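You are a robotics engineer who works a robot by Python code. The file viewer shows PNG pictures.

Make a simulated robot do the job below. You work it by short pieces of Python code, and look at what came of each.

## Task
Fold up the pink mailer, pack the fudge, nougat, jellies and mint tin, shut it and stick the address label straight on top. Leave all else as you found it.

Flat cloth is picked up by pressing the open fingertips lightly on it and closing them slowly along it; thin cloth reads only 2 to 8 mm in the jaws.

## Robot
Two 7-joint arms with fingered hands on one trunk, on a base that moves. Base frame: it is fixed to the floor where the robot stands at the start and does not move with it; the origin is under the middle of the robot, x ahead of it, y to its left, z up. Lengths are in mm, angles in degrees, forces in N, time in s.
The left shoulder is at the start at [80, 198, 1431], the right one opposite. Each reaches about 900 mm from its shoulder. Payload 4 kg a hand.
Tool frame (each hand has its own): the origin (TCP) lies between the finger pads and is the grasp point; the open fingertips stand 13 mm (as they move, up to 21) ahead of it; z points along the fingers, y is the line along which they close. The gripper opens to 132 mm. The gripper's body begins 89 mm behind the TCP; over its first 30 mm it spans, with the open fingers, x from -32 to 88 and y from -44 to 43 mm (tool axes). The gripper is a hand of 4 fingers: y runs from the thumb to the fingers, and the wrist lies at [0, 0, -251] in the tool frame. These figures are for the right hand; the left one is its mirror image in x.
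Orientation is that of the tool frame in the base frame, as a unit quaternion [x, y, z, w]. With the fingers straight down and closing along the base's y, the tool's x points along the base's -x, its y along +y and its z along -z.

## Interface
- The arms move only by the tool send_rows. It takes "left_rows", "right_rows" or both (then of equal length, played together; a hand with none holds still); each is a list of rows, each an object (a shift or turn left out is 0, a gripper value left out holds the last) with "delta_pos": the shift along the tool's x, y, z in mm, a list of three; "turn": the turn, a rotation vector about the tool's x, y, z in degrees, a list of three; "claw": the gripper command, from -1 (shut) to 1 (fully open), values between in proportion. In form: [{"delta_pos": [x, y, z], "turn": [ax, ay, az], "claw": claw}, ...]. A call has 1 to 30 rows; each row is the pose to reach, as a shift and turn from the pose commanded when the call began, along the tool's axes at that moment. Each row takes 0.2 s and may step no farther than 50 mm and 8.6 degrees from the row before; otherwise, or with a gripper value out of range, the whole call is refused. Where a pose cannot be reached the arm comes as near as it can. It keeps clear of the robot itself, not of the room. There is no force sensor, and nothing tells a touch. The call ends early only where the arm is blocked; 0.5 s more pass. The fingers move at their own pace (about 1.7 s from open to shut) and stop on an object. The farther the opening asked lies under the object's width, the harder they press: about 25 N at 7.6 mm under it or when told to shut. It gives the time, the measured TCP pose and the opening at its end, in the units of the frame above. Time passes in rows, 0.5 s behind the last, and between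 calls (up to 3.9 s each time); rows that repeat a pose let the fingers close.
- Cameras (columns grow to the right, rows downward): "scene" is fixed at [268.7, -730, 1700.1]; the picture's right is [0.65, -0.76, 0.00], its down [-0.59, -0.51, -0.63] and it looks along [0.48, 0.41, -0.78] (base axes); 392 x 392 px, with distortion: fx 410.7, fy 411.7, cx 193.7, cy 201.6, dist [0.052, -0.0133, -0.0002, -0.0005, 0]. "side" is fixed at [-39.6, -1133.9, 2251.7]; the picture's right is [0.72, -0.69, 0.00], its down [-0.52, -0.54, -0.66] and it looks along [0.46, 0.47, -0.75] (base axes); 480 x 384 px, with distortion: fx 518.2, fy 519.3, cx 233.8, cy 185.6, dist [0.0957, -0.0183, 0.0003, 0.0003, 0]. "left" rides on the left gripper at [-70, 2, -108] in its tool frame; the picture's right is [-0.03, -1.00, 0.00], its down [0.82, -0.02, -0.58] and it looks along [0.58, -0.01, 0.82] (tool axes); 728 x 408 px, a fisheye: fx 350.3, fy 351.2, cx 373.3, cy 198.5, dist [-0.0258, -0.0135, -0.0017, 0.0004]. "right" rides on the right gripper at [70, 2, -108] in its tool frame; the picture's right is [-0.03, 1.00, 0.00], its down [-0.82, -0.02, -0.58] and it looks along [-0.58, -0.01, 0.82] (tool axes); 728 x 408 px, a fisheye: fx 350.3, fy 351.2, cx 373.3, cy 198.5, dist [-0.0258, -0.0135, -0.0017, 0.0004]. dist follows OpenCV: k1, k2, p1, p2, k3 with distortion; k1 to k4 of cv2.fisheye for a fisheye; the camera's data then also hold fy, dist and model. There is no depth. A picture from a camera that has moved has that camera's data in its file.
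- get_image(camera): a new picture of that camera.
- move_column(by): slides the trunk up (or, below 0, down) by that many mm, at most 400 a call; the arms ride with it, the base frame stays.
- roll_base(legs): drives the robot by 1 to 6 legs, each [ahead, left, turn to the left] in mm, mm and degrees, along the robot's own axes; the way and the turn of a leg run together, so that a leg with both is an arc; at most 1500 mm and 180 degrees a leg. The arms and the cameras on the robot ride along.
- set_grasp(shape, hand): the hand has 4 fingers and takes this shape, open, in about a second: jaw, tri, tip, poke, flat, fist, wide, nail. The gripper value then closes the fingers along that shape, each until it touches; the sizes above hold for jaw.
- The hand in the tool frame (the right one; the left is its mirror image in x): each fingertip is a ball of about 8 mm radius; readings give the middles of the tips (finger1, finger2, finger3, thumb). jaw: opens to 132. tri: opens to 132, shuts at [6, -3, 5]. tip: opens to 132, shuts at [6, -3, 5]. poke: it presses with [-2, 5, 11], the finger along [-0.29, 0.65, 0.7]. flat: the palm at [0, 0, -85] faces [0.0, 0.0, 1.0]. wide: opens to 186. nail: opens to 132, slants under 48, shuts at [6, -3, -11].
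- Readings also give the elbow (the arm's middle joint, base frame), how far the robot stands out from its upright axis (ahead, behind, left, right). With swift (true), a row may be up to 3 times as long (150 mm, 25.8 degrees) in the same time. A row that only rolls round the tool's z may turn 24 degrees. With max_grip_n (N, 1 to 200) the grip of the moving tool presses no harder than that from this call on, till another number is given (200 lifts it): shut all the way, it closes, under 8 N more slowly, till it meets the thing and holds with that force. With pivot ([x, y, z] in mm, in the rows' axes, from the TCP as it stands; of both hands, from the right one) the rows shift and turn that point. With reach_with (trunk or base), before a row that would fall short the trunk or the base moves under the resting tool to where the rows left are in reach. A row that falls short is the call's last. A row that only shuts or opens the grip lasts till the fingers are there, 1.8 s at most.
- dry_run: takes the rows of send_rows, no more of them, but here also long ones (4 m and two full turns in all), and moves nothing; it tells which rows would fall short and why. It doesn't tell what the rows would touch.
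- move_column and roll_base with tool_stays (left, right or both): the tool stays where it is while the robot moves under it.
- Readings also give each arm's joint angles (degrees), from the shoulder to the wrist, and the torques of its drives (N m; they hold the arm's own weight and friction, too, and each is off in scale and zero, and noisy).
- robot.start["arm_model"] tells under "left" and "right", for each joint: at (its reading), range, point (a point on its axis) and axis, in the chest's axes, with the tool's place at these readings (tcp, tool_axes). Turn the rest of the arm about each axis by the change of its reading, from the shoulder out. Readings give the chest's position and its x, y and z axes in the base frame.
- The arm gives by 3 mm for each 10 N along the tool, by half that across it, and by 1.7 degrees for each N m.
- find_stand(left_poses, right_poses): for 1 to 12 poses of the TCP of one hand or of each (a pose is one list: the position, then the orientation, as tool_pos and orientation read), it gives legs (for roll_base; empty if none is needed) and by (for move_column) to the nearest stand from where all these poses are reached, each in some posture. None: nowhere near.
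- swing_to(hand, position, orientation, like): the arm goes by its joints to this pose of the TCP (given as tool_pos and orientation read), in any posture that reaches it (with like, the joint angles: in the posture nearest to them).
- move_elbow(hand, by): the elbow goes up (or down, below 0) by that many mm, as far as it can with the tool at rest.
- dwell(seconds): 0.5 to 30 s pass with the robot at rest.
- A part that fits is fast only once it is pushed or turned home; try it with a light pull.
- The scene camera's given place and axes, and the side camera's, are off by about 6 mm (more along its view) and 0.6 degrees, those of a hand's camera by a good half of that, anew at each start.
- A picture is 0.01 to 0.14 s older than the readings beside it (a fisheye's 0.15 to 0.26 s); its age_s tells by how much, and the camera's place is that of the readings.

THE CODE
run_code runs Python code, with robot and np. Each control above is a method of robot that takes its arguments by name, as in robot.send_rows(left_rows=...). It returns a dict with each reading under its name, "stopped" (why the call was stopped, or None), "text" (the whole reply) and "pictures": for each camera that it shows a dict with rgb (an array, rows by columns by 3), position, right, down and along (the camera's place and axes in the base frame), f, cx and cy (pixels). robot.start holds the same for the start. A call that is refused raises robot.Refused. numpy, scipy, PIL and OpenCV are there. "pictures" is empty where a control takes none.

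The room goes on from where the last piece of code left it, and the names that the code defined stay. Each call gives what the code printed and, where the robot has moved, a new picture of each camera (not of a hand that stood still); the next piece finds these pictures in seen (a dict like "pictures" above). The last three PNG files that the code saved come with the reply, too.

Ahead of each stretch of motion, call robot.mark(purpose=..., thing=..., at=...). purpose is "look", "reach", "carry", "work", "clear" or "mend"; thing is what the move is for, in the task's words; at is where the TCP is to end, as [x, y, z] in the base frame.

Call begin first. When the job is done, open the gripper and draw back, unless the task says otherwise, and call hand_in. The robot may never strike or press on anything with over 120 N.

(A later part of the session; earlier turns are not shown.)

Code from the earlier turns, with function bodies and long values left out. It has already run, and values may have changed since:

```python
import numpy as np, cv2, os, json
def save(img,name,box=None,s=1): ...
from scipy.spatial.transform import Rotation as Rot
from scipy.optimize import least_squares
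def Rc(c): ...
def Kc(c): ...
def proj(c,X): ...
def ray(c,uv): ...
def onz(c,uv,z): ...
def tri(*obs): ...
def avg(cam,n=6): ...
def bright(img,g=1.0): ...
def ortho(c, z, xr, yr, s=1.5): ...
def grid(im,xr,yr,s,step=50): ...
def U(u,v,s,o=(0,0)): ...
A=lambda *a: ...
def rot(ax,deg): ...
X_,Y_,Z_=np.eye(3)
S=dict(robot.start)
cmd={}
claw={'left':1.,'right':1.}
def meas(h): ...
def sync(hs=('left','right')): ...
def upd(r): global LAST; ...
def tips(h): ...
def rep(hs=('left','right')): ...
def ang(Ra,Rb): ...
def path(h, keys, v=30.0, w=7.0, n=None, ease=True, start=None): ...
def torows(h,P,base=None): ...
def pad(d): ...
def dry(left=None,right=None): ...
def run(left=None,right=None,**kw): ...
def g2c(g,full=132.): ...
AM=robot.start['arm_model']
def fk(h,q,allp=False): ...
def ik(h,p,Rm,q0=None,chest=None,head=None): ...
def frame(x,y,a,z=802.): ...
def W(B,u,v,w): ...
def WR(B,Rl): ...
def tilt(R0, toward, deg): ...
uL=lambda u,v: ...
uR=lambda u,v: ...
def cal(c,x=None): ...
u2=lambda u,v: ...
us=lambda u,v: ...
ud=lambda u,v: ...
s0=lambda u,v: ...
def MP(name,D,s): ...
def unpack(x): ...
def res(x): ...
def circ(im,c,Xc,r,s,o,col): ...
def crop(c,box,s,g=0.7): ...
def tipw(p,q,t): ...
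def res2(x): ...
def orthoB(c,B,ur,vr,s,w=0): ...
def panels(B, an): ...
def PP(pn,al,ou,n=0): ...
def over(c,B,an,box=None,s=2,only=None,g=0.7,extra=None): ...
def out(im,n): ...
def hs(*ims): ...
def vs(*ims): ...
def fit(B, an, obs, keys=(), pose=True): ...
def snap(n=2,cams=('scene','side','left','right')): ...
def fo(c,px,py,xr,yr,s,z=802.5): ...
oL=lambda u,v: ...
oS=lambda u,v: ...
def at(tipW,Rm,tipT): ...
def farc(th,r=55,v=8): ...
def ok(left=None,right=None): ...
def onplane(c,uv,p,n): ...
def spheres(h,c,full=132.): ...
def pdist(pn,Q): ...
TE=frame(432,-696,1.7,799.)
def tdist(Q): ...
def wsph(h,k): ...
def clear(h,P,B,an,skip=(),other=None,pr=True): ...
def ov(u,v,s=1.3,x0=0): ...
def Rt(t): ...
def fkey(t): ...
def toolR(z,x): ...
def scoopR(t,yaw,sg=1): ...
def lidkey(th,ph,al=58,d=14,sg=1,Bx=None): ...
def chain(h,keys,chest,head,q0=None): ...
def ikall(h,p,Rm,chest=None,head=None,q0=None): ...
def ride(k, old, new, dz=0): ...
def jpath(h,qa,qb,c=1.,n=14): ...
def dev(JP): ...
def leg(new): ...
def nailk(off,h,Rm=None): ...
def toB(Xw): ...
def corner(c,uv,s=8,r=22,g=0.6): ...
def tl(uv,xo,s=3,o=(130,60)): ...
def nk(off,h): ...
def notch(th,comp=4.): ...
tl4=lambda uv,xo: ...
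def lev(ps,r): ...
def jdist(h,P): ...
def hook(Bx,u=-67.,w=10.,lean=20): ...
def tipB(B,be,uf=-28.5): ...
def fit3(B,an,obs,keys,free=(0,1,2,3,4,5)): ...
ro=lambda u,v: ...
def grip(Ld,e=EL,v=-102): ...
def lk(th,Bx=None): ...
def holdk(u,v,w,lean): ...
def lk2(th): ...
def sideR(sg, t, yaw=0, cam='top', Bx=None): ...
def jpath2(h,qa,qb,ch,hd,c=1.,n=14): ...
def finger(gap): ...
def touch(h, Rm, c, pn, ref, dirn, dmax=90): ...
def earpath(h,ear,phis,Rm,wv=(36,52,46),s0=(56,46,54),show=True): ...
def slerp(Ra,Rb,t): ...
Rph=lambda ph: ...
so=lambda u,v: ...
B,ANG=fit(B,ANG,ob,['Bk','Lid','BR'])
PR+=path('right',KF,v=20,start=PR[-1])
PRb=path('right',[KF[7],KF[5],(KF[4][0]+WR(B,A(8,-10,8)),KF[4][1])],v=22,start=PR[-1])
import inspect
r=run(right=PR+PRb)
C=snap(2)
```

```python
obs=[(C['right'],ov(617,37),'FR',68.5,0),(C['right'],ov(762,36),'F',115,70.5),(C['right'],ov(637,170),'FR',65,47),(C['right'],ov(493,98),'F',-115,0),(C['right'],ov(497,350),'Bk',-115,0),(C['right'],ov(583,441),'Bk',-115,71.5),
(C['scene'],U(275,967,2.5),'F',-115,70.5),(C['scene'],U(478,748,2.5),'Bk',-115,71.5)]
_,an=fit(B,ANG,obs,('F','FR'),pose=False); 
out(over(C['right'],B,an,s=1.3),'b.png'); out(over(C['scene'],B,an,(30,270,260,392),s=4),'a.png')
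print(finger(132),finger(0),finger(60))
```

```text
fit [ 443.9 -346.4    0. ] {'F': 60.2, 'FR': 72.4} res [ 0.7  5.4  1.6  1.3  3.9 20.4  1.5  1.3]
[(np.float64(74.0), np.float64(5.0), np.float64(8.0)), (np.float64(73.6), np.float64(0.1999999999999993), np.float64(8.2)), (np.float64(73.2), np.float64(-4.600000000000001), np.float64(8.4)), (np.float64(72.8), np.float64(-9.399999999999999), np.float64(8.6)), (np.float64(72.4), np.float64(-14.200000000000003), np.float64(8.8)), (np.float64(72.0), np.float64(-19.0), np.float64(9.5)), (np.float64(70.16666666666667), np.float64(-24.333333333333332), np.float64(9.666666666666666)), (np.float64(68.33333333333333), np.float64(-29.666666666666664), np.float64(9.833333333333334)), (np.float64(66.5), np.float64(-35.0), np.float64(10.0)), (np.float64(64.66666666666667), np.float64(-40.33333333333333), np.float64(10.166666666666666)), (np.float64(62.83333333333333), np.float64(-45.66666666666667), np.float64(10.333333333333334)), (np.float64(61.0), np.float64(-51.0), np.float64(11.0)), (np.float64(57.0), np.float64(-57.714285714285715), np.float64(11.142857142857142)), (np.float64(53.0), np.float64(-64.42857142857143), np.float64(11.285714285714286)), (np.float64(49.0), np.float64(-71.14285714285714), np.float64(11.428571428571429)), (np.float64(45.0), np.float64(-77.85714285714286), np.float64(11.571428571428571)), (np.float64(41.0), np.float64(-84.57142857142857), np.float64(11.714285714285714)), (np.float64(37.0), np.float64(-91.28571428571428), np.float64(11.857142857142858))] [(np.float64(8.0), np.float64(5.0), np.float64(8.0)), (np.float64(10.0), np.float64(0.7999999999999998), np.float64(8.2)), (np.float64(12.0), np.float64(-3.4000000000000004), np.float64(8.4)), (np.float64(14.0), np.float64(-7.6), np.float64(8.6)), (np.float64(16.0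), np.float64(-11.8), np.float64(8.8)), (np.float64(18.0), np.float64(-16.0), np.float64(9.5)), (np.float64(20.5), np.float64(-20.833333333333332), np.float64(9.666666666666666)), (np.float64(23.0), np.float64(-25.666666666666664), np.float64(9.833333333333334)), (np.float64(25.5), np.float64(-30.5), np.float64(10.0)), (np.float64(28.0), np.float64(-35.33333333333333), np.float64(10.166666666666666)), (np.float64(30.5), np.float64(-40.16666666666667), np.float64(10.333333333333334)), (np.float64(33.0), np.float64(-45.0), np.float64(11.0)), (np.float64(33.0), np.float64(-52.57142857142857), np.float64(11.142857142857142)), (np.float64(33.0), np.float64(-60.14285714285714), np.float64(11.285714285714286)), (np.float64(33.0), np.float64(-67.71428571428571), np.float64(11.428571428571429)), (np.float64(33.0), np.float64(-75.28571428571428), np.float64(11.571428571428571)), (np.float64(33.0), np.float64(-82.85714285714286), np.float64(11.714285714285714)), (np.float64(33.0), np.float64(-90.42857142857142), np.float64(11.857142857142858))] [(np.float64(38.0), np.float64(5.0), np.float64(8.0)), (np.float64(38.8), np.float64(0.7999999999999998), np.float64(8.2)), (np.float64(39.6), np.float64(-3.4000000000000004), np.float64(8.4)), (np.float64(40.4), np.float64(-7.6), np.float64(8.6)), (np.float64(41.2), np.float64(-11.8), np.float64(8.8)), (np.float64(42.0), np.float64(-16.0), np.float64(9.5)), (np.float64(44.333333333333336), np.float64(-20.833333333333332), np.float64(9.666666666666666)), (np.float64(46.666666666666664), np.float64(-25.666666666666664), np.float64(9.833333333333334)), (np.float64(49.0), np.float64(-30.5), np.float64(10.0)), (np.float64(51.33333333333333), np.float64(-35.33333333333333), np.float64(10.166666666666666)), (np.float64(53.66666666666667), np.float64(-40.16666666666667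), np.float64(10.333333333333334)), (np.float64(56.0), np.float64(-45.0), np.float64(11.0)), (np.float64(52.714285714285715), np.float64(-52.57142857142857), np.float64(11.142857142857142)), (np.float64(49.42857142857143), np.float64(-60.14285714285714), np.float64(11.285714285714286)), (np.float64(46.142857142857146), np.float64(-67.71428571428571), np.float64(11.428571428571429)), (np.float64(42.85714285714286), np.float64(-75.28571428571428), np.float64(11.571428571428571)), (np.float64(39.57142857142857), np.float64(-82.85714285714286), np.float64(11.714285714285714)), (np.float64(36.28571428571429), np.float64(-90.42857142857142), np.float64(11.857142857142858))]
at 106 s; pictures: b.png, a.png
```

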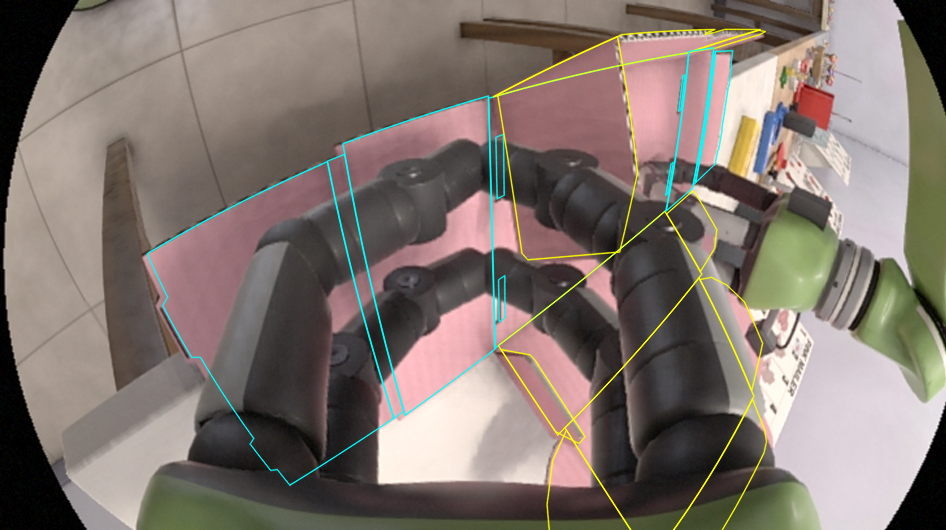

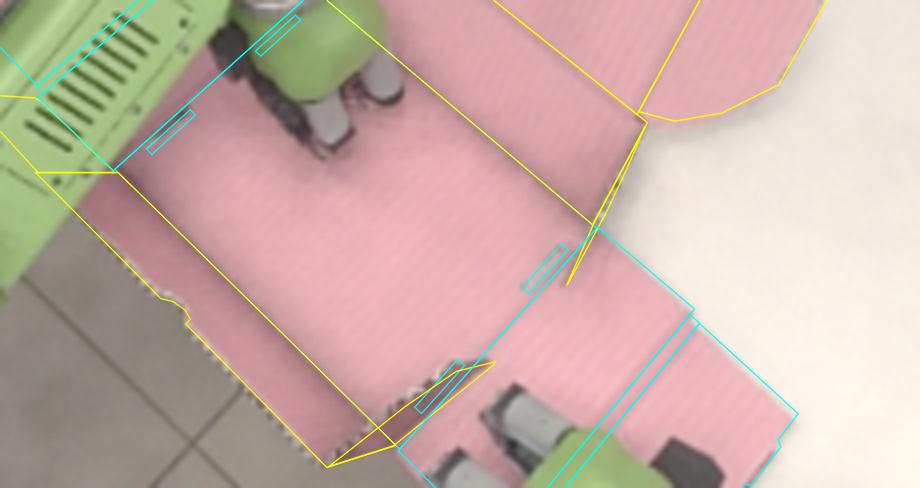

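```python
ANG.update(F=60.,FR=72.)
def need(h,k,key,an,rng=np.arange(-2,150,1.),pan=None):
    # the largest angle of crease `key` at which the hand still touches one of the panels
    Q,r=wsph(h,k); last=None
    for a in rng:
        pn=panels(B,{**an,key:a})
        d={n:(pdist(pn[n],Q)-r) for n in pan}; n=min(d,key=lambda n:d[n].min())
        if d[n].min()<0: i=d[n].argmin(); last=(a,n,round((Q[i]-pn[n][0])@pn[n][1]),round((Q[i]-pn[n][0])@pn[n][2]))
    return last
def Rn(t,yaw=0,sg=-1): return sideR(sg,t,yaw*sg,'near')
print(Rn(82,20)[:,2], TE[1])
K=[(W(B,-66,-250,36),Rn(62,8)),(W(B,-70,-292,2),Rn(77,16)),(W(B,-68,-288,-24),Rn(82,20)),(W(B,-62,-255,-22),Rn(82,20)),(W(B,-58,-215,2),Rn(82,20)),(W(B,-45,-176,36),Rn(78,16)),(W(B,-20,-146,54),Rn(68,8)),(W(B,0,-116,58),Rn(58,0)),(W(B,5,-92,54),Rn(52,0))]
PR=path('right',K,v=24)
print(len(PR),ok(right=PR))
L0=[(cmd['left'][0],cmd['left'][1],claw['left'])]
cl=clear('right',PR,B,ANG,skip=('SR','TR','IR','FR','BR'),other=L0,pr=False)
for k,c in zip(PR,cl): print(np.round(toB(k[0])),c,need('right',k,'SR',ANG,np.arange(-2,150,2.),('SR','TR','IR')),clear('right',[k],B,ANG,pr=False))
ch=chain('right',[(k[0],k[1]) for k in PR],None,None)
for q,e,pts in ch[::3]: print(np.round(q),round(e,1),np.round(pts[-1]) if False else '')
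```

```text
[ 0.3  0.9 -0.1] [[ 1. -0.  0.]
 [ 0.  1.  0.]
 [ 0.  0.  1.]]
21 every row is in reach
[ -62. -180.   54.] table:47 (np.float64(62.0), 'IR', -44, 52) ['FR:25']
[ -62. -194.   53.] table:46 (np.float64(54.0), 'IR', -45, 61) ['IR:36']
[ -64. -215.   48.] table:43 (np.float64(46.0), 'IR', -47, 75) ['IR:31']
[ -65. -236.   42.] table:39 (np.float64(34.0), 'IR', -49, 76) ['IR:24']
[ -66. -255.   34.] table:35 (np.float64(24.0), 'IR', -50, 78) ['IR:16']
[ -68. -276.   23.] table:32 (np.float64(12.0), 'IR', -49, 79) ['IR:8']
[ -70. -290.    8.] table:30 None ['IR:15']
[ -69. -291.  -14.] table:28 None ['IR:11']
[ -67. -282.  -24.] table:26 None ['IR:10']
[ -62. -257.  -22.] table:21 (np.float64(2.0), 'IR', -50, 80) ['IR:-5']
[ -60. -237.  -15.] table:18 (np.float64(10.0), 'IR', -54, 78) ['IR:-9']
[ -59. -219.   -1.] table:17 (np.float64(18.0), 'IR', -55, 71) ['IR:-2']
[ -55. -202.   13.] table:14 (np.float64(28.0), 'IR', -51, 59) ['IR:-10']
[ -50. -186.   28.] table:18 (np.float64(40.0), 'IR', -73, 21) ['IR:-7']
[ -42. -171.   40.] table:19 (np.float64(58.0), 'SR', -57, 61) ['IR:8']
[ -28. -156.   50.] table:26 (np.float64(74.0), 'SR', -45, 61) ['FR:1']
[ -16. -141.   55.] table:35 (np.float64(86.0), 'SR', -33, 61) ['FR:-8']
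[  -5. -126.   58.] base:41 (np.float64(100.0), 'SR', -23, 61) ['FR:-8']
[   2. -110.   58.] base:40 (np.float64(114.0), 'SR', 20, 63) ['FR:-1']
[  4. -97.  55.] base:38 (np.float64(126.0), 'SR', -14, 65) ['BR:-2']
[  5. -92.  54.] base:37 (np.float64(130.0), 'SR', -13, 50) ['BR:-2']
[  -1.  -12.   20.   99.   91. -125.  -32.] 0.0 
[  15.  -13.   16.   95.  103. -126.  -44.] 0.0 
[  31.   -9.    8.   81.  118. -128.  -59.] 0.0 
[  27.   -6.    2.   72.  118. -114.  -76.] 0.0 
[  15.  -13.    5.   83.  113. -101.  -72.] 0.0 
[   4.  -10.   12.   88.  102. -100.  -57.] 0.0 
[  -7.    2.   16.   82.   90. -108.  -43.] 0.0
at 106 s; pictures: scene, side
```

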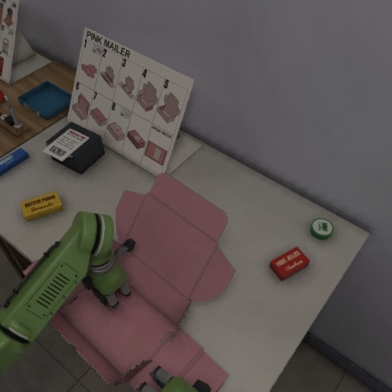

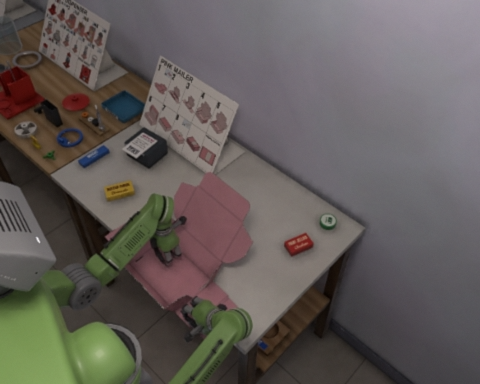

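```python
robot.mark(purpose='work',thing="pink mailer's right side flap",at=[float(x) for x in PR[-1][0]])
r=run(right=PR[:15]); print(r); rep()
ANG['SR']=58
C=snap(2)
out(hs(over(C['scene'],B,ANG,(30,200,300,392),s=3),over(C['side'],B,ANG,(100,200,300,384),s=3)),'a.png')
out(over(C['right'],B,ANG,s=1.3),'b.png')
out(over(C['left'],B,ANG,s=1.3),'c.png')
```

```text
True
left p [ 471.  -298.4  815.3] err [2.1 1.7 5.5] rot err [ 0.1 -0.  -0.1] gap 0.1 jaw q [   2.9   -1.5   34.2   74.9  127.9  137.4 -145.6] tq [0.4, 4.16, 2.65, 0.96, 0.72, 0.21, 0.21]
   tips(tool) [[-18.0, 2.7, 5.1], [17.8, 5.5, 4.8], [17.8, -4.6, 5.4], [-18.5, -4.8, 4.2]]
right p [ 404.5 -518.3  841.7] err [ 2.2 -1.4 -0.1] rot err [ 0.  -0.1 -0.5] gap 0.1 jaw q [  7.5 -13.6  10.3  87.7 106.6 -97.4 -64.1] tq [0.38, 4.67, 7.31, 7.93, 1.53, 0.59, -0.01]
   tips(tool) [[17.7, 4.6, 4.3], [-17.5, 5.5, 4.6], [-17.9, -5.3, 4.0], [18.2, -4.6, 4.0]]
clock 109.5 base [-25.8, -521.3, 0.3] chest [-25.2, -520.3, 1300.3]
at 109 s; pictures: scene, right, side, a.png, b.png, c.png
```

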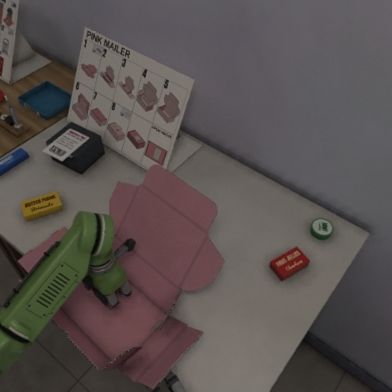

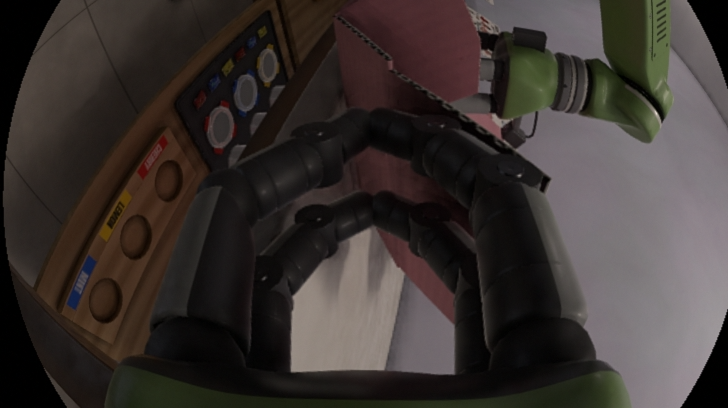

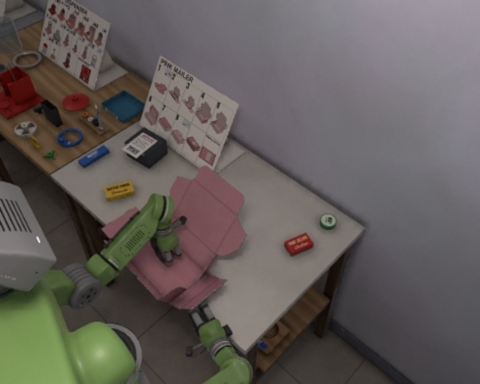

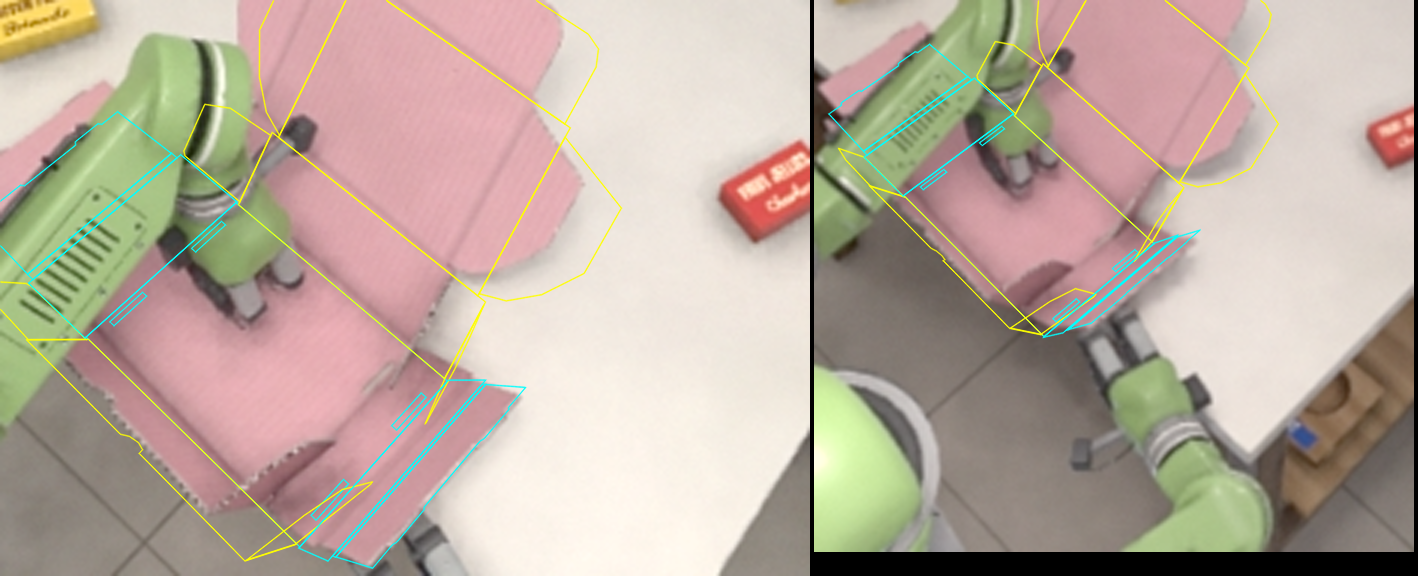

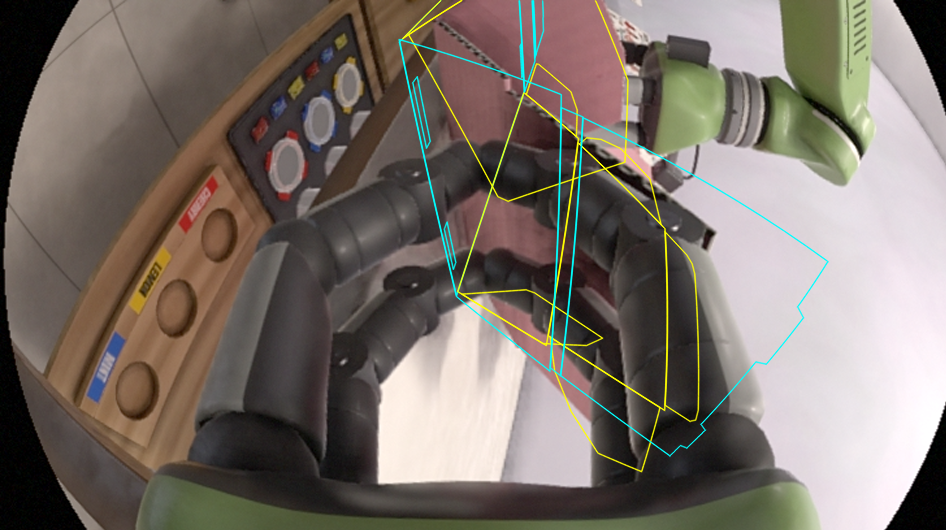

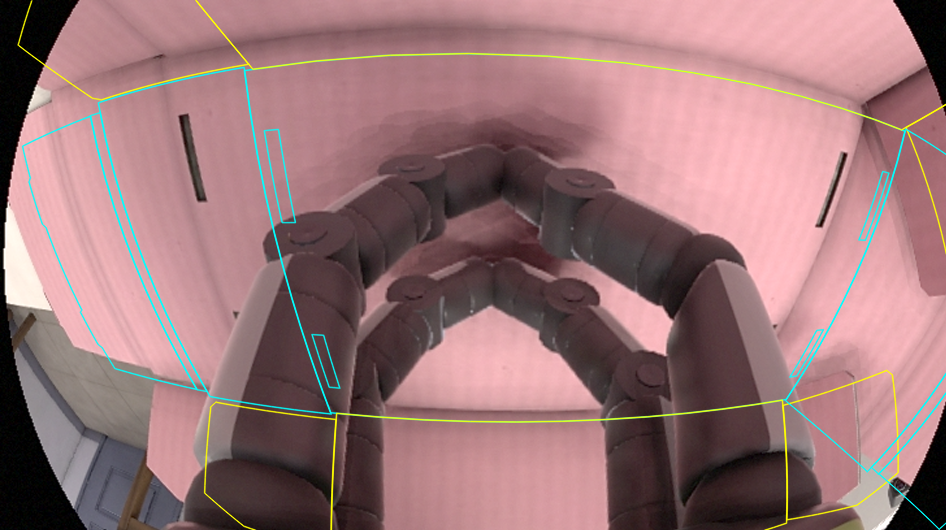

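```python
L=C['left']; sc=C['scene']
obs=[(L,ov(162,56),'Bk',118,0),(L,ov(862,104),'Bk',-115,0),(L,ov(185,115),'base',111.5,57),(L,ov(201,201),'base',111.5,25),(L,ov(843,153),'base',-111.5,57),(L,ov(820,226),'base',-111.5,25),
(sc,U(583,183,3,(30,200)),'DR',121,61.5),(sc,U(207,513,3,(30,200)),'F',-115,70.5),(sc,U(452,268,3,(30,200)),'Bk',-115,71.5),(sc,U(522,397,3,(30,200)),'IR',71,69),(sc,U(106,82,3,(30,200)),'IL',71,69),(C['right'],ov(712,232),'IR',-71,69)]
B2,an=fit(frame(450,-305,0,801.8),ANG,obs,('F','Bk','SR','IR'))
out(hs(over(C['scene'],B2,an,(0,150,260,392),s=3),over(C['side'],B2,an,(90,160,290,344),s=3)),'a.png')
out(over(C['right'],B2,an,s=1.3),'b.png')
out(over(C['left'],B2,an,s=1.3),'c.png')
```

```text
fit [ 450.5 -312.9   -1.2] {'F': 61.0, 'Bk': 51.4, 'SR': 51.1, 'IR': -19.6} res [2.6 1.9 1.7 1.9 2.2 2.7 0.4 2.1 2.2 1.  0.4 0.2]
at 109 s; pictures: a.png, b.png, c.png
```

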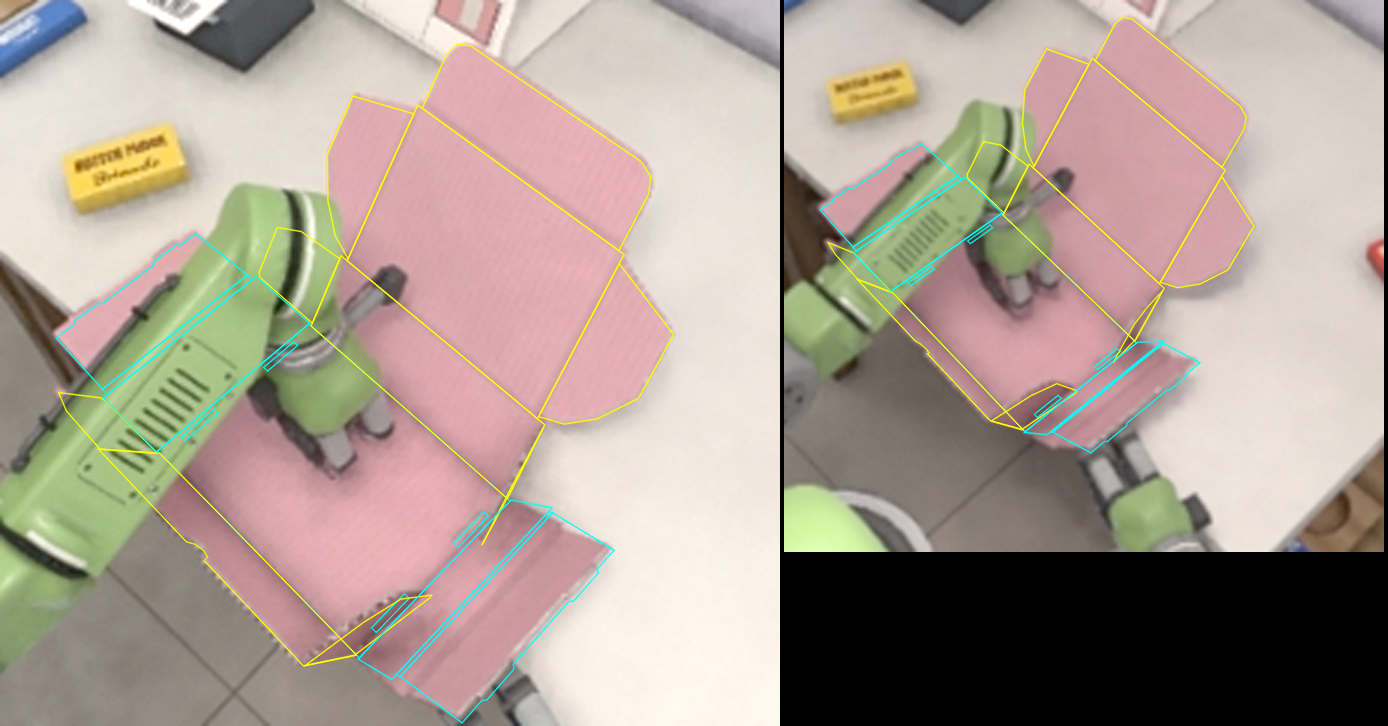

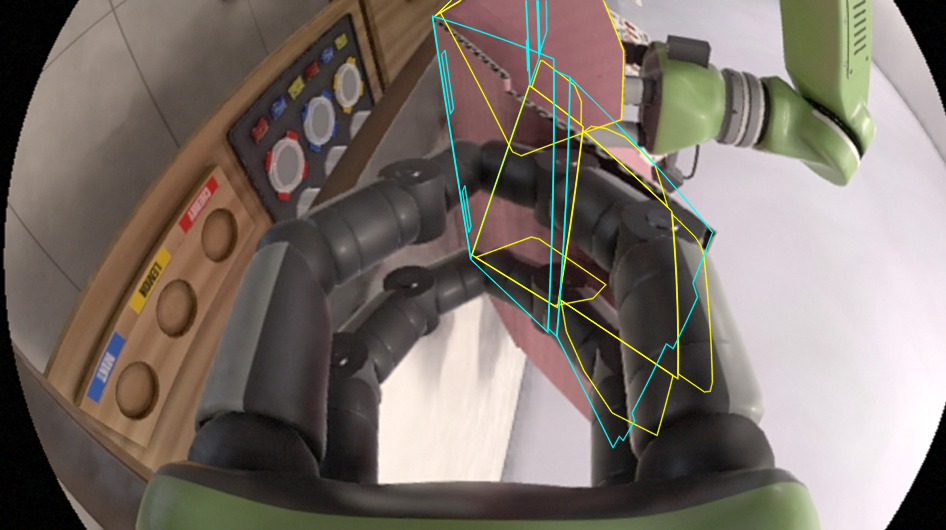

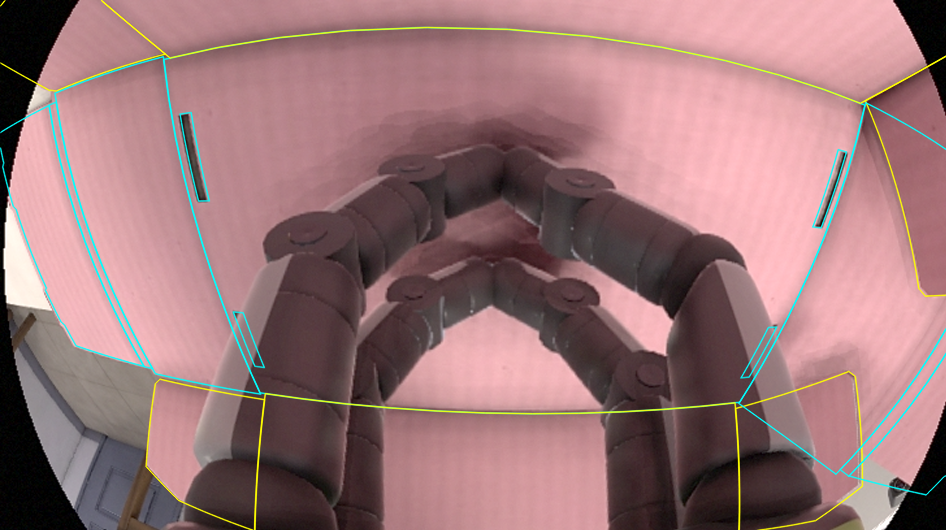

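```python
obs2=obs+[(C['right'],ov(510,80),'SR',-77.5,71),(sc,U(402,693,3,(0,150)),'SR',-77.5,71),(sc,U(565,525,3,(0,150)),'SR',77.5,71)]
B2,an=fit(B2,{**an,'SR':35,'IR':10,'TR':0},obs2,('F','Bk','SR','IR'))
B=B2; ANG.update(an)
out(hs(over(C['scene'],B,ANG,(0,150,260,392),s=3),over(C['side'],B,ANG,(90,160,290,344),s=3)),'a.png')
out(over(C['right'],B,ANG,s=1.3),'b.png')
print(toB(meas('right')[0]),toB(meas('left')[0]))
print(need('right',(meas('right')[0],meas('right')[1],-1),'SR',ANG,np.arange(-2,150,1.),('SR','TR','IR')))
```

```text
fit [ 450.6 -312.3   -1.4] {'F': 60.8, 'Bk': 51.2, 'SR': 37.7, 'IR': 8.0} res [1.6 2.3 2.6 1.4 2.3 3.7 0.5 1.6 2.2 1.9 0.1 2.8 8.3 1.3 0.7]
[ -41.  -207.1   39.9] [20.  14.4 13.5]
(np.float64(36.0), 'IR', -67, 66)
at 109 s; pictures: a.png, b.png
```

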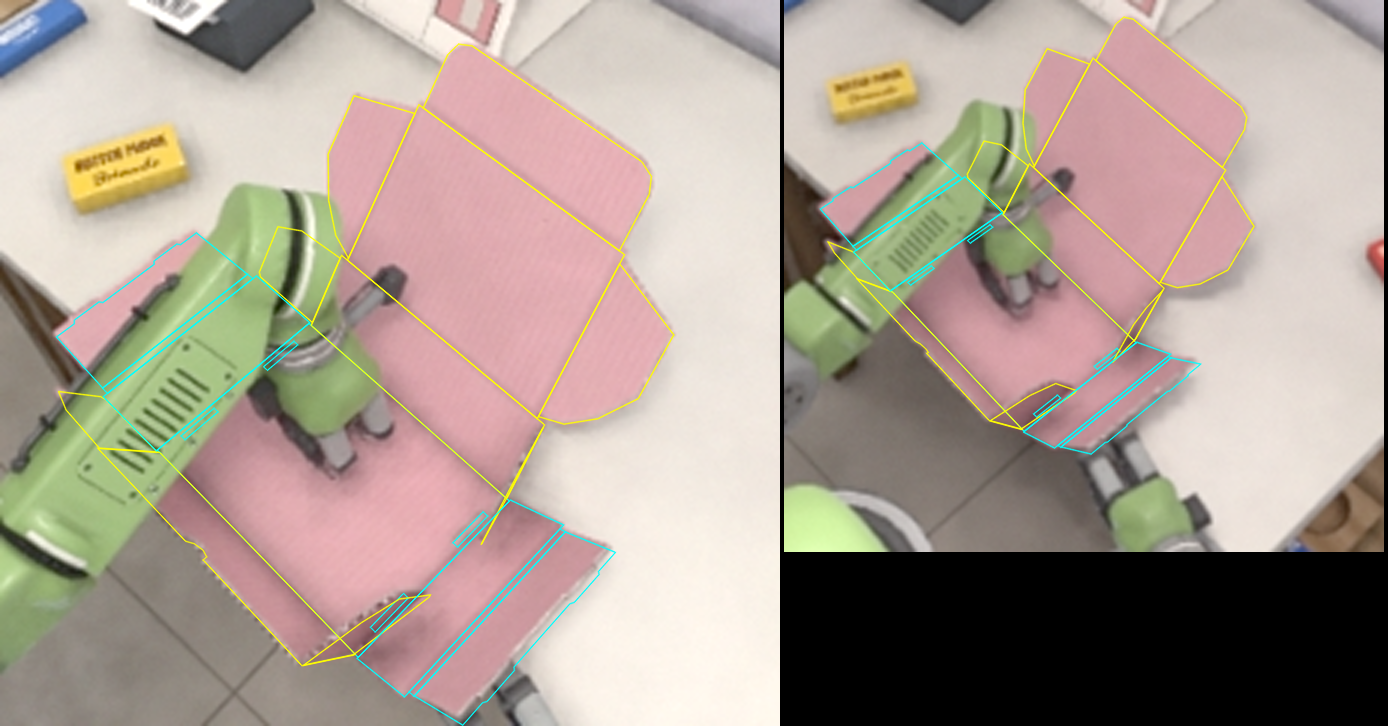

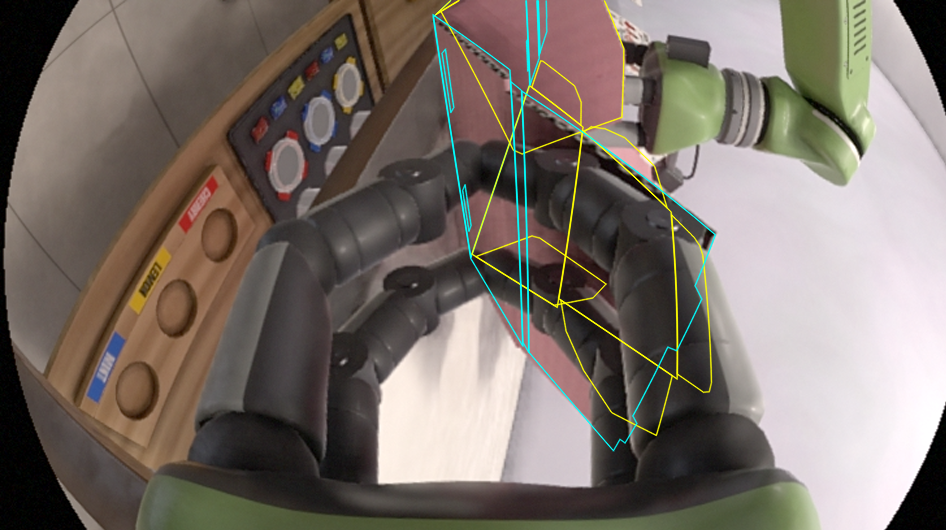

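```python
K=[(W(B,-27,-176,49),Rn(72,10)),(W(B,-8,-146,54),Rn(64,4)),(W(B,8,-122,56),Rn(57,0)),(W(B,14,-107,55),Rn(54,0))]
PR=path('right',K,v=20)
PL=path('left',[(cmd['left'][0]-2*Z_,None)],n=1)
print(len(PR),ok(left=PL*len(PR),right=PR))
L0=[(meas('left')[0],cmd['left'][1],claw['left'])]
cl=clear('right',PR,B,ANG,skip=('SR','TR','IR','FR','BR'),other=L0,pr=False)
for k,c in zip(PR,cl):
    nd=need('right',k,'SR',ANG,np.arange(20,150,2.),('SR','TR','IR'))
    print(np.round(toB(k[0])),c,nd,clear('left',L0,B,{**ANG,'SR':nd[0]},skip=('base','Bk','Lid','F'),pr=False))
```

```text
7 every row is in reach
[ -40. -199.   42.] table:19 (np.float64(40.0), 'IR', -56, 6) ['table:3']
[ -31. -183.   47.] table:21 (np.float64(52.0), 'TR', -47, 5) ['table:3']
[ -21. -165.   51.] table:28 (np.float64(64.0), 'SR', -37, 67) ['table:3']
[  -9. -148.   54.] table:35 (np.float64(80.0), 'SR', -27, 62) ['table:3']
[   3. -131.   56.] base:40 (np.float64(96.0), 'SR', -15, 59) ['table:3']
[  12. -114.   56.] base:38 (np.float64(112.0), 'SR', 30, 60) ['table:3']
[  14. -107.   55.] base:38 (np.float64(118.0), 'SR', 32, 61) ['table:3']
at 109 s; pictures: scene, side
```

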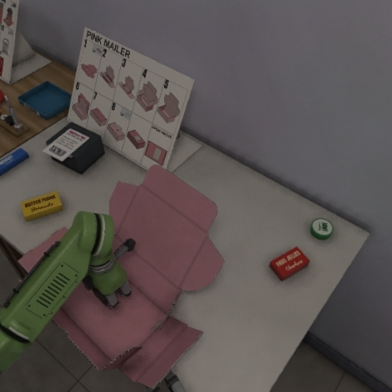

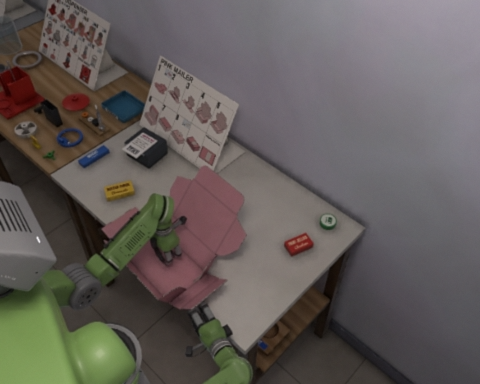

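```python
Q,r_=wsph('left',L0[0]); pn=panels(B,{**ANG,'SR':118}); print('flap to left hand',(pdist(pn['IR'],Q)-r_).min())
robot.mark(purpose='work',thing="pink mailer's right side flap",at=[float(x) for x in PR[-1][0]])
r=run(left=PL*len(PR),right=PR); print(r); rep()
ANG.update(SR=117,FR=115,BR=115)
C=snap(2)
out(hs(over(C['scene'],B,ANG,(0,150,260,392),s=3),over(C['side'],B,ANG,(90,160,290,344),s=3)),'a.png')
out(over(C['right'],B,ANG,s=1.3),'b.png')
out(over(C['left'],B,ANG,s=1.3),'c.png')
```

```text
flap to left hand 8.984073585274523
True
left p [ 471.2 -298.4  815.2] err [2.3 1.7 7.4] rot err [ 0.1 -0.1  0.2] gap 0.1 jaw q [   3.    -1.3   34.    74.7  128.   137.2 -145.5] tq [0.3, 3.29, 1.92, 0.2, 0.81, 0.18, 0.1]
   tips(tool) [[-18.0, 2.7, 5.1], [17.8, 5.5, 4.8], [17.8, -4.6, 5.4], [-18.5, -4.8, 4.2]]
right p [ 463.3 -423.2  858.4] err [ 1.3 -3.6  1.6] rot err [-0.1  0.1 -0.1] gap 0.1 jaw q [ -12.6    4.4   17.    78.4   83.5 -101.8  -41.9] tq [-1.49, 11.67, 9.62, 7.24, 1.5, 1.39, 0.02]
   tips(tool) [[17.7, 4.6, 4.3], [-18.1, 4.1, 4.6], [-18.2, -5.6, 4.2], [18.8, -5.0, 5.3]]
clock 111.5 base [-25.8, -521.4, 0.3] chest [-27.1, -520.6, 1300.3]
at 112 s; pictures: scene, right, side, a.png, b.png, c.png
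```

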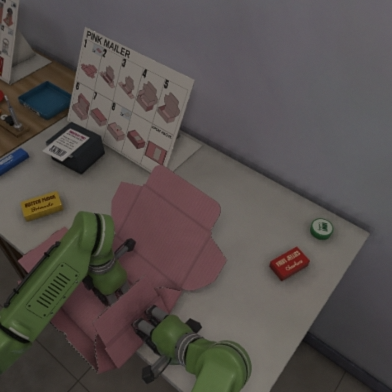

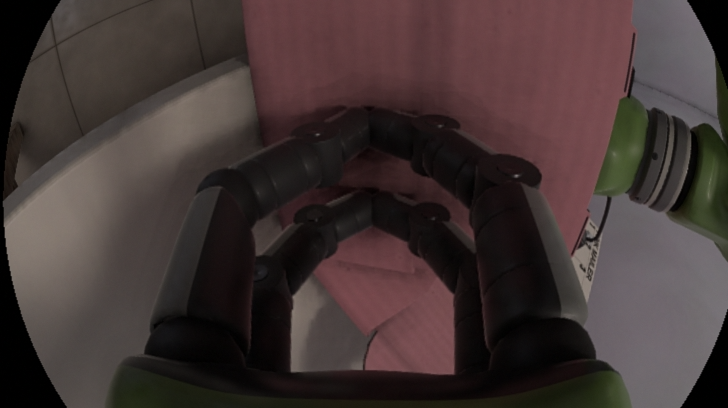

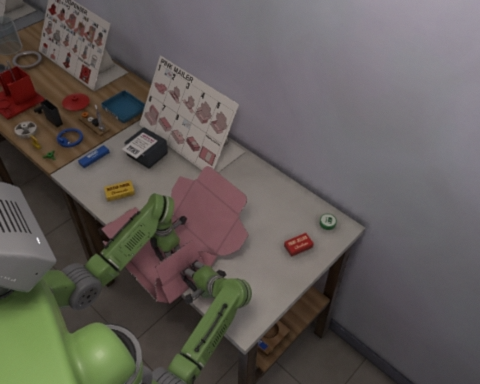

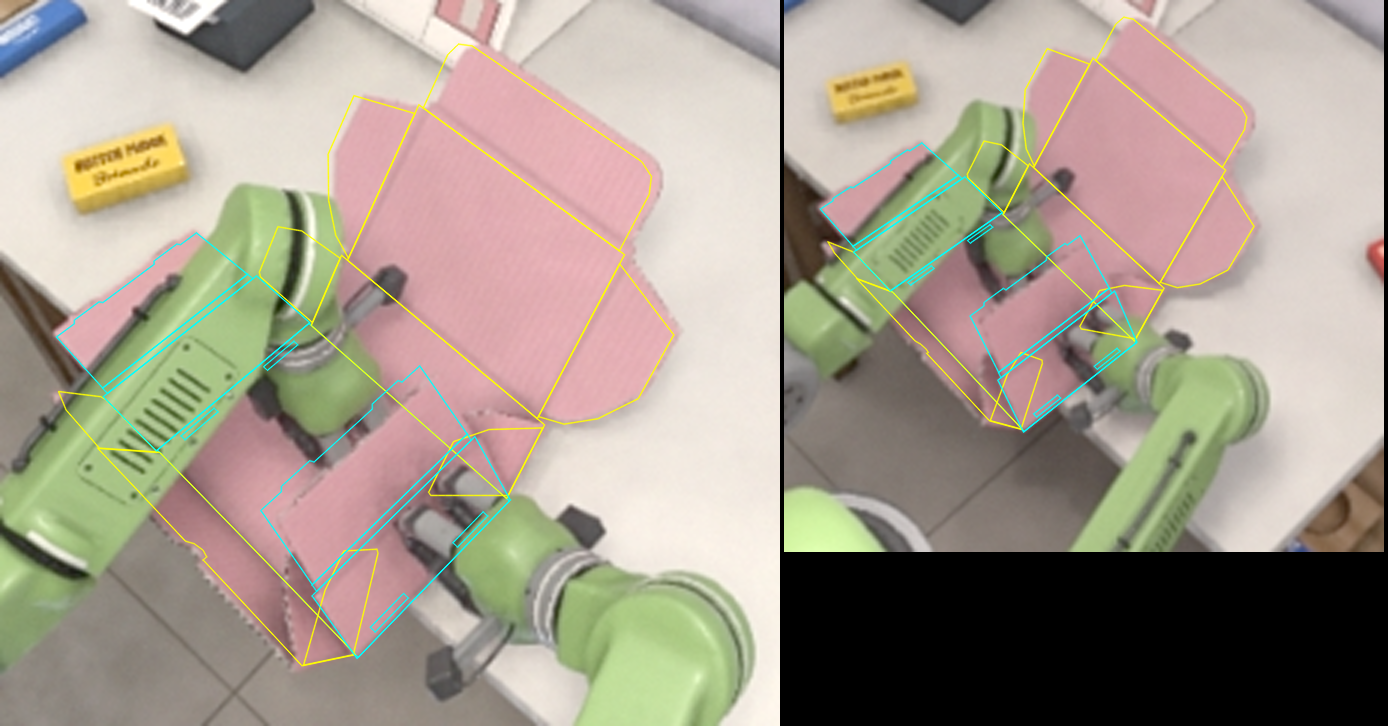

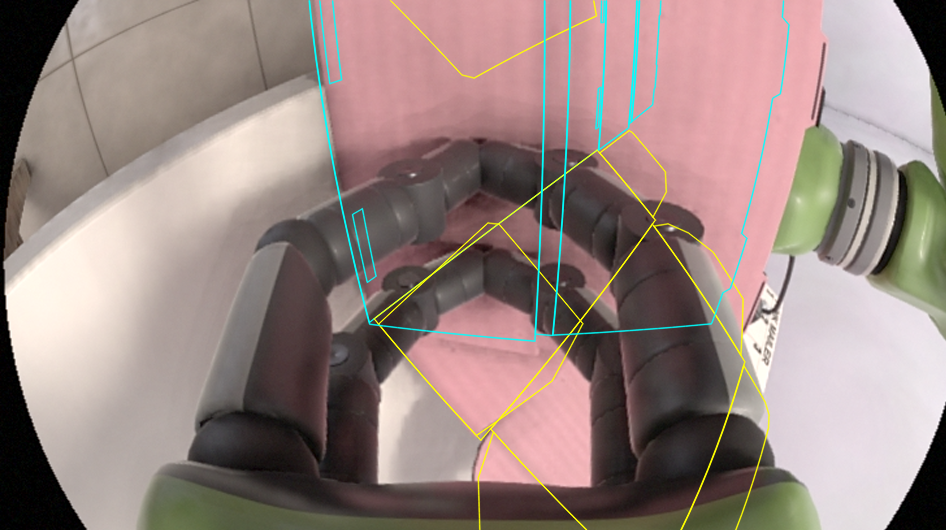

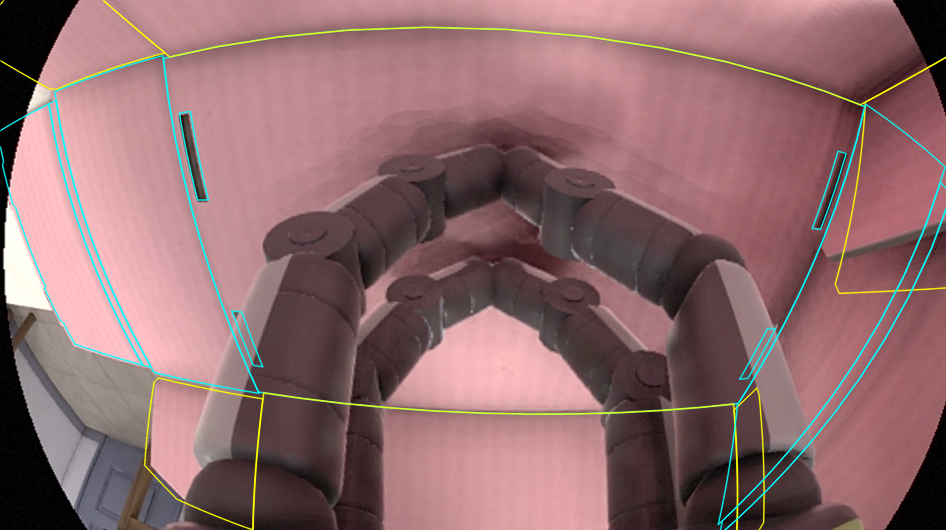

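```python
print([k for k in S.keys()])
print(AM['left']['range'],AM['right']['range'])
qr=np.array(S['right_joint angles'],float)
def mirror(k,y0): 
    M=np.diag([1,-1,1]); return (M@(k[0]-A(0,y0,0))+A(0,y0,0),M@k[1]@np.diag([-1,1,1]))+tuple(k[2:])
# check the mirror of joint angles
ch=np.array(S['chest position']); km=mirror(cmd['right'],ch[1])
for q,e,_ in ikall('left',km[0],km[1],q0=np.array(S['left_joint angles'])): print(np.round(q),round(e,1))
print(qr)
```

```text
['stopped', 'text', 'clock', 'left_tool_pos', 'left_orientation', 'left_finger_gap', 'left_shape', 'left_fingertips', 'left_joint angles', 'left_joint torques', 'left_elbow', 'right_tool_pos', 'right_orientation', 'right_finger_gap', 'right_shape', 'right_fingertips', 'right_joint angles', 'right_joint torques', 'right_elbow', 'trunk travel left (down, up)', 'robot x, y, heading', 'stands out', 'chest position', 'chest axes', 'pictures', 'arm_model', 'right hand out of reach, approached as far as the arm can', "left joints allow a turn about the tool's z of", "right joints allow a turn about the tool's z of", 'stopped in row 3 (right hand)']
[[-107.0, 107.0], [-66.0, 124.0], [-26.0, 95.0], [2.0, 147.0], [-164.0, 164.0], [-164.0, 164.0], [-172.0, 172.0]] [[-107.0, 107.0], [-66.0, 124.0], [-26.0, 95.0], [2.0, 147.0], [-164.0, 164.0], [-164.0, 164.0], [-172.0, 172.0]]
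[-14.  -9.  50.  50.  81. -94. -52.] 0.0
[ -14.   -6.   43.   57. -157.   96.   73.] 0.0
[ -12.6    4.4   17.    78.4   83.5 -101.8  -41.9]
at 112 s; pictures: none, as the robot has not moved
```

```python
print(S['trunk travel left (down, up)'],S['stands out'])
EP=WR(B,toolR(-Y_,-Z_))   # left hand pointing right, camera on top
LK=[('bk0',W(B,150,165,40),sideR(1,52,0,'near')),('bk1',W(B,45,88,46),sideR(1,45,0,'near')),('fr0',W(B,-155,185,40),sideR(1,55,0,'near')),('fr1',W(B,-50,88,46),sideR(1,45,0,'near')),
    ('ep0',W(B,25,125,100),EP),('ep1',W(B,0,120,92),EP),('sc0',W(B,-68,295,-24),Rn(85,20,1)),('sc1',W(B,-45,176,36),Rn(78,16,1)),('ro0',W(B,0,200,60),Rn(60,0,1)),('ro1',W(B,0,108,85),Rn(60,0,1)),('ro2',W(B,0,115,40),Rn(0,0,1))]
RK=[('hold',W(B,0,-40,8),Rn(0)),('up',W(B,0,-120,170),Rn(25)),('ro0',W(B,0,-215,60),Rn(60)),('ro1',W(B,0,-108,85),Rn(60)),('ro2',W(B,0,-115,40),Rn(0)),('ro3',W(B,0,-115,40),Rn(-10))]
def ik2(h,p,Rm,ch,hd,q0,q3=15):
    # prefers a low elbow, like the robot's own choice
    Ra=rot(Z_,hd); pl=Ra.T@(p-ch); Rl=Ra.T@Rm; rg=np.array(AM[h]['range'])
    def f(q):
        a,b=fk(h,q); return np.r_[a-pl,Rot.from_matrix(b@Rl.T).as_rotvec()*300,(q-q0)*0.001,(q[2]-q3)*0.02]
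    s=least_squares(f,np.clip(q0,rg[:,0]+2.1,rg[:,1]-2.1),bounds=(rg[:,0]+2,rg[:,1]-2)); return s.x,np.linalg.norm(s.fun[:6])
def survey(h,KK,st,z=1300,q0=None):
    q=qr.copy() if q0 is None else q0
    for n,p,Rm in KK:
        q2,e=ik2(h,p,Rm,A(st[0],st[1],z),st[2],q)
        if e<1: q=q2
        print('  ',h[0],n,np.round(q2).astype(int),'' if e<1 else 'ERR %.0f'%e)
for st in[(-20,-137,0),(-25,-220,0),(-25,-290,0)]:
    print(st); survey('left',LK,st); survey('right',RK,st)
```

```text
[-710.0, 130.0] [593.0, 275.0, 278.0, 280.0]
(-20, -137, 0)
   l bk0 [ -2  39  15  23  83 -99 -70] 
   l bk1 [ -14   13   15   72   78 -108  -40] 
   l fr0 [   5  -24   15  108   99 -125  -43] 
   l fr1 [ -17   -3   15   94   79 -111  -32] 
   l ep0 [   0   11   15   53  126 -112   25] 
   l ep1 [   0    6   15   58  126 -111   25] 
   l sc0 [  33   -6   15   53  122 -124  -76] 
   l sc1 [  8 -14  15  81 109 -99 -67] 
   l ro0 [   6    4   15   79  104 -125  -44] 
   l ro1 [  -7    3   15   83   96 -111  -41] 
   l ro2 [ -33   18   15   77   56 -143   -2] 
   r hold [   3    3   15   93   58 -145  -34] 
   r up [  28  -12   91   30   98 -162  -34] 
   r ro0 [  47   52    6   10  101 -148  -76] 
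   r ro1 [  38   10   50   24  124 -162  -44] 
   r ro2 [  14    6   15   95   69 -158  -33] 
   r ro3 [   7    5   15   96   53 -153  -36] 
(-25, -220, 0)
   l bk0 [   7   46   14   10   83 -102  -79] 
   l bk1 [  -3   12   15   74   86 -119  -41] 
   l fr0 [  22  -20   15  104  120 -153  -31] 
   l fr1 [  -4   -5   15   96   89 -124  -33] 
   l ep0 [  11   14   15   48  133 -128   32] 
   l ep1 [  11    8   15   54  133 -128   33] 
   l sc0 [  43    6   15   37  125 -139  -72] 
   l sc1 [  23  -10   15   76  117 -119  -60] 
   l ro0 [  17    8   15   73  114 -140  -40] 
   l ro1 [   5    4   15   83  106 -126  -38] 
   l ro2 [ -24   12   15   87   62 -151   -5] 
   r hold [  -9    5   15   91   57 -144  -23] 
   r up [  17  -19   87   45  100 -162  -22] 
   r ro0 [  40   19   33   29  122 -162  -47] 
   r ro1 [  30    6   28   63  132 -162  -26] 
   r ro2 [   2    5   15   97   70 -159  -20] 
   r ro3 [  -5    5   15   96   58 -159  -19] 
(-25, -290, 0)
   l bk0 [  14   62  -12   19   83 -107  -82] ERR 2
   l bk1 [   6   12   15   73   92 -129  -41] 
   l fr0 [  35  -38   64   62  121 -162  -42] 
   l fr1 [   7   -4   15   95   99 -138  -32] 
   l ep0 [  20   18   15   41  140 -143   39] 
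   l ep1 [  20   13   15   48  141 -144   42] 
   l sc0 [  51   31    3   12  116 -139  -87] 
   l sc1 [  33   -4   15   69  125 -135  -53] 
   l ro0 [  26   13   15   66  124 -155  -35] 
   l ro1 [  14    6   15   80  116 -141  -34] 
   l ro2 [ -15    8   15   92   66 -155  -10] 
   r hold [ -19    7   15   87   55 -141  -15] 
   r up [   8  -19   79   58  101 -162  -10] 
   r ro0 [  34   10   27   53  128 -162  -35] 
   r ro1 [  21    6   15   80  122 -148  -30] 
   r ro2 [  -9    6   15   96   69 -158  -11] 
   r ro3 [ -15    7   15   93   62 -162   -6]
at 112 s; pictures: none, as the robot has not moved
```

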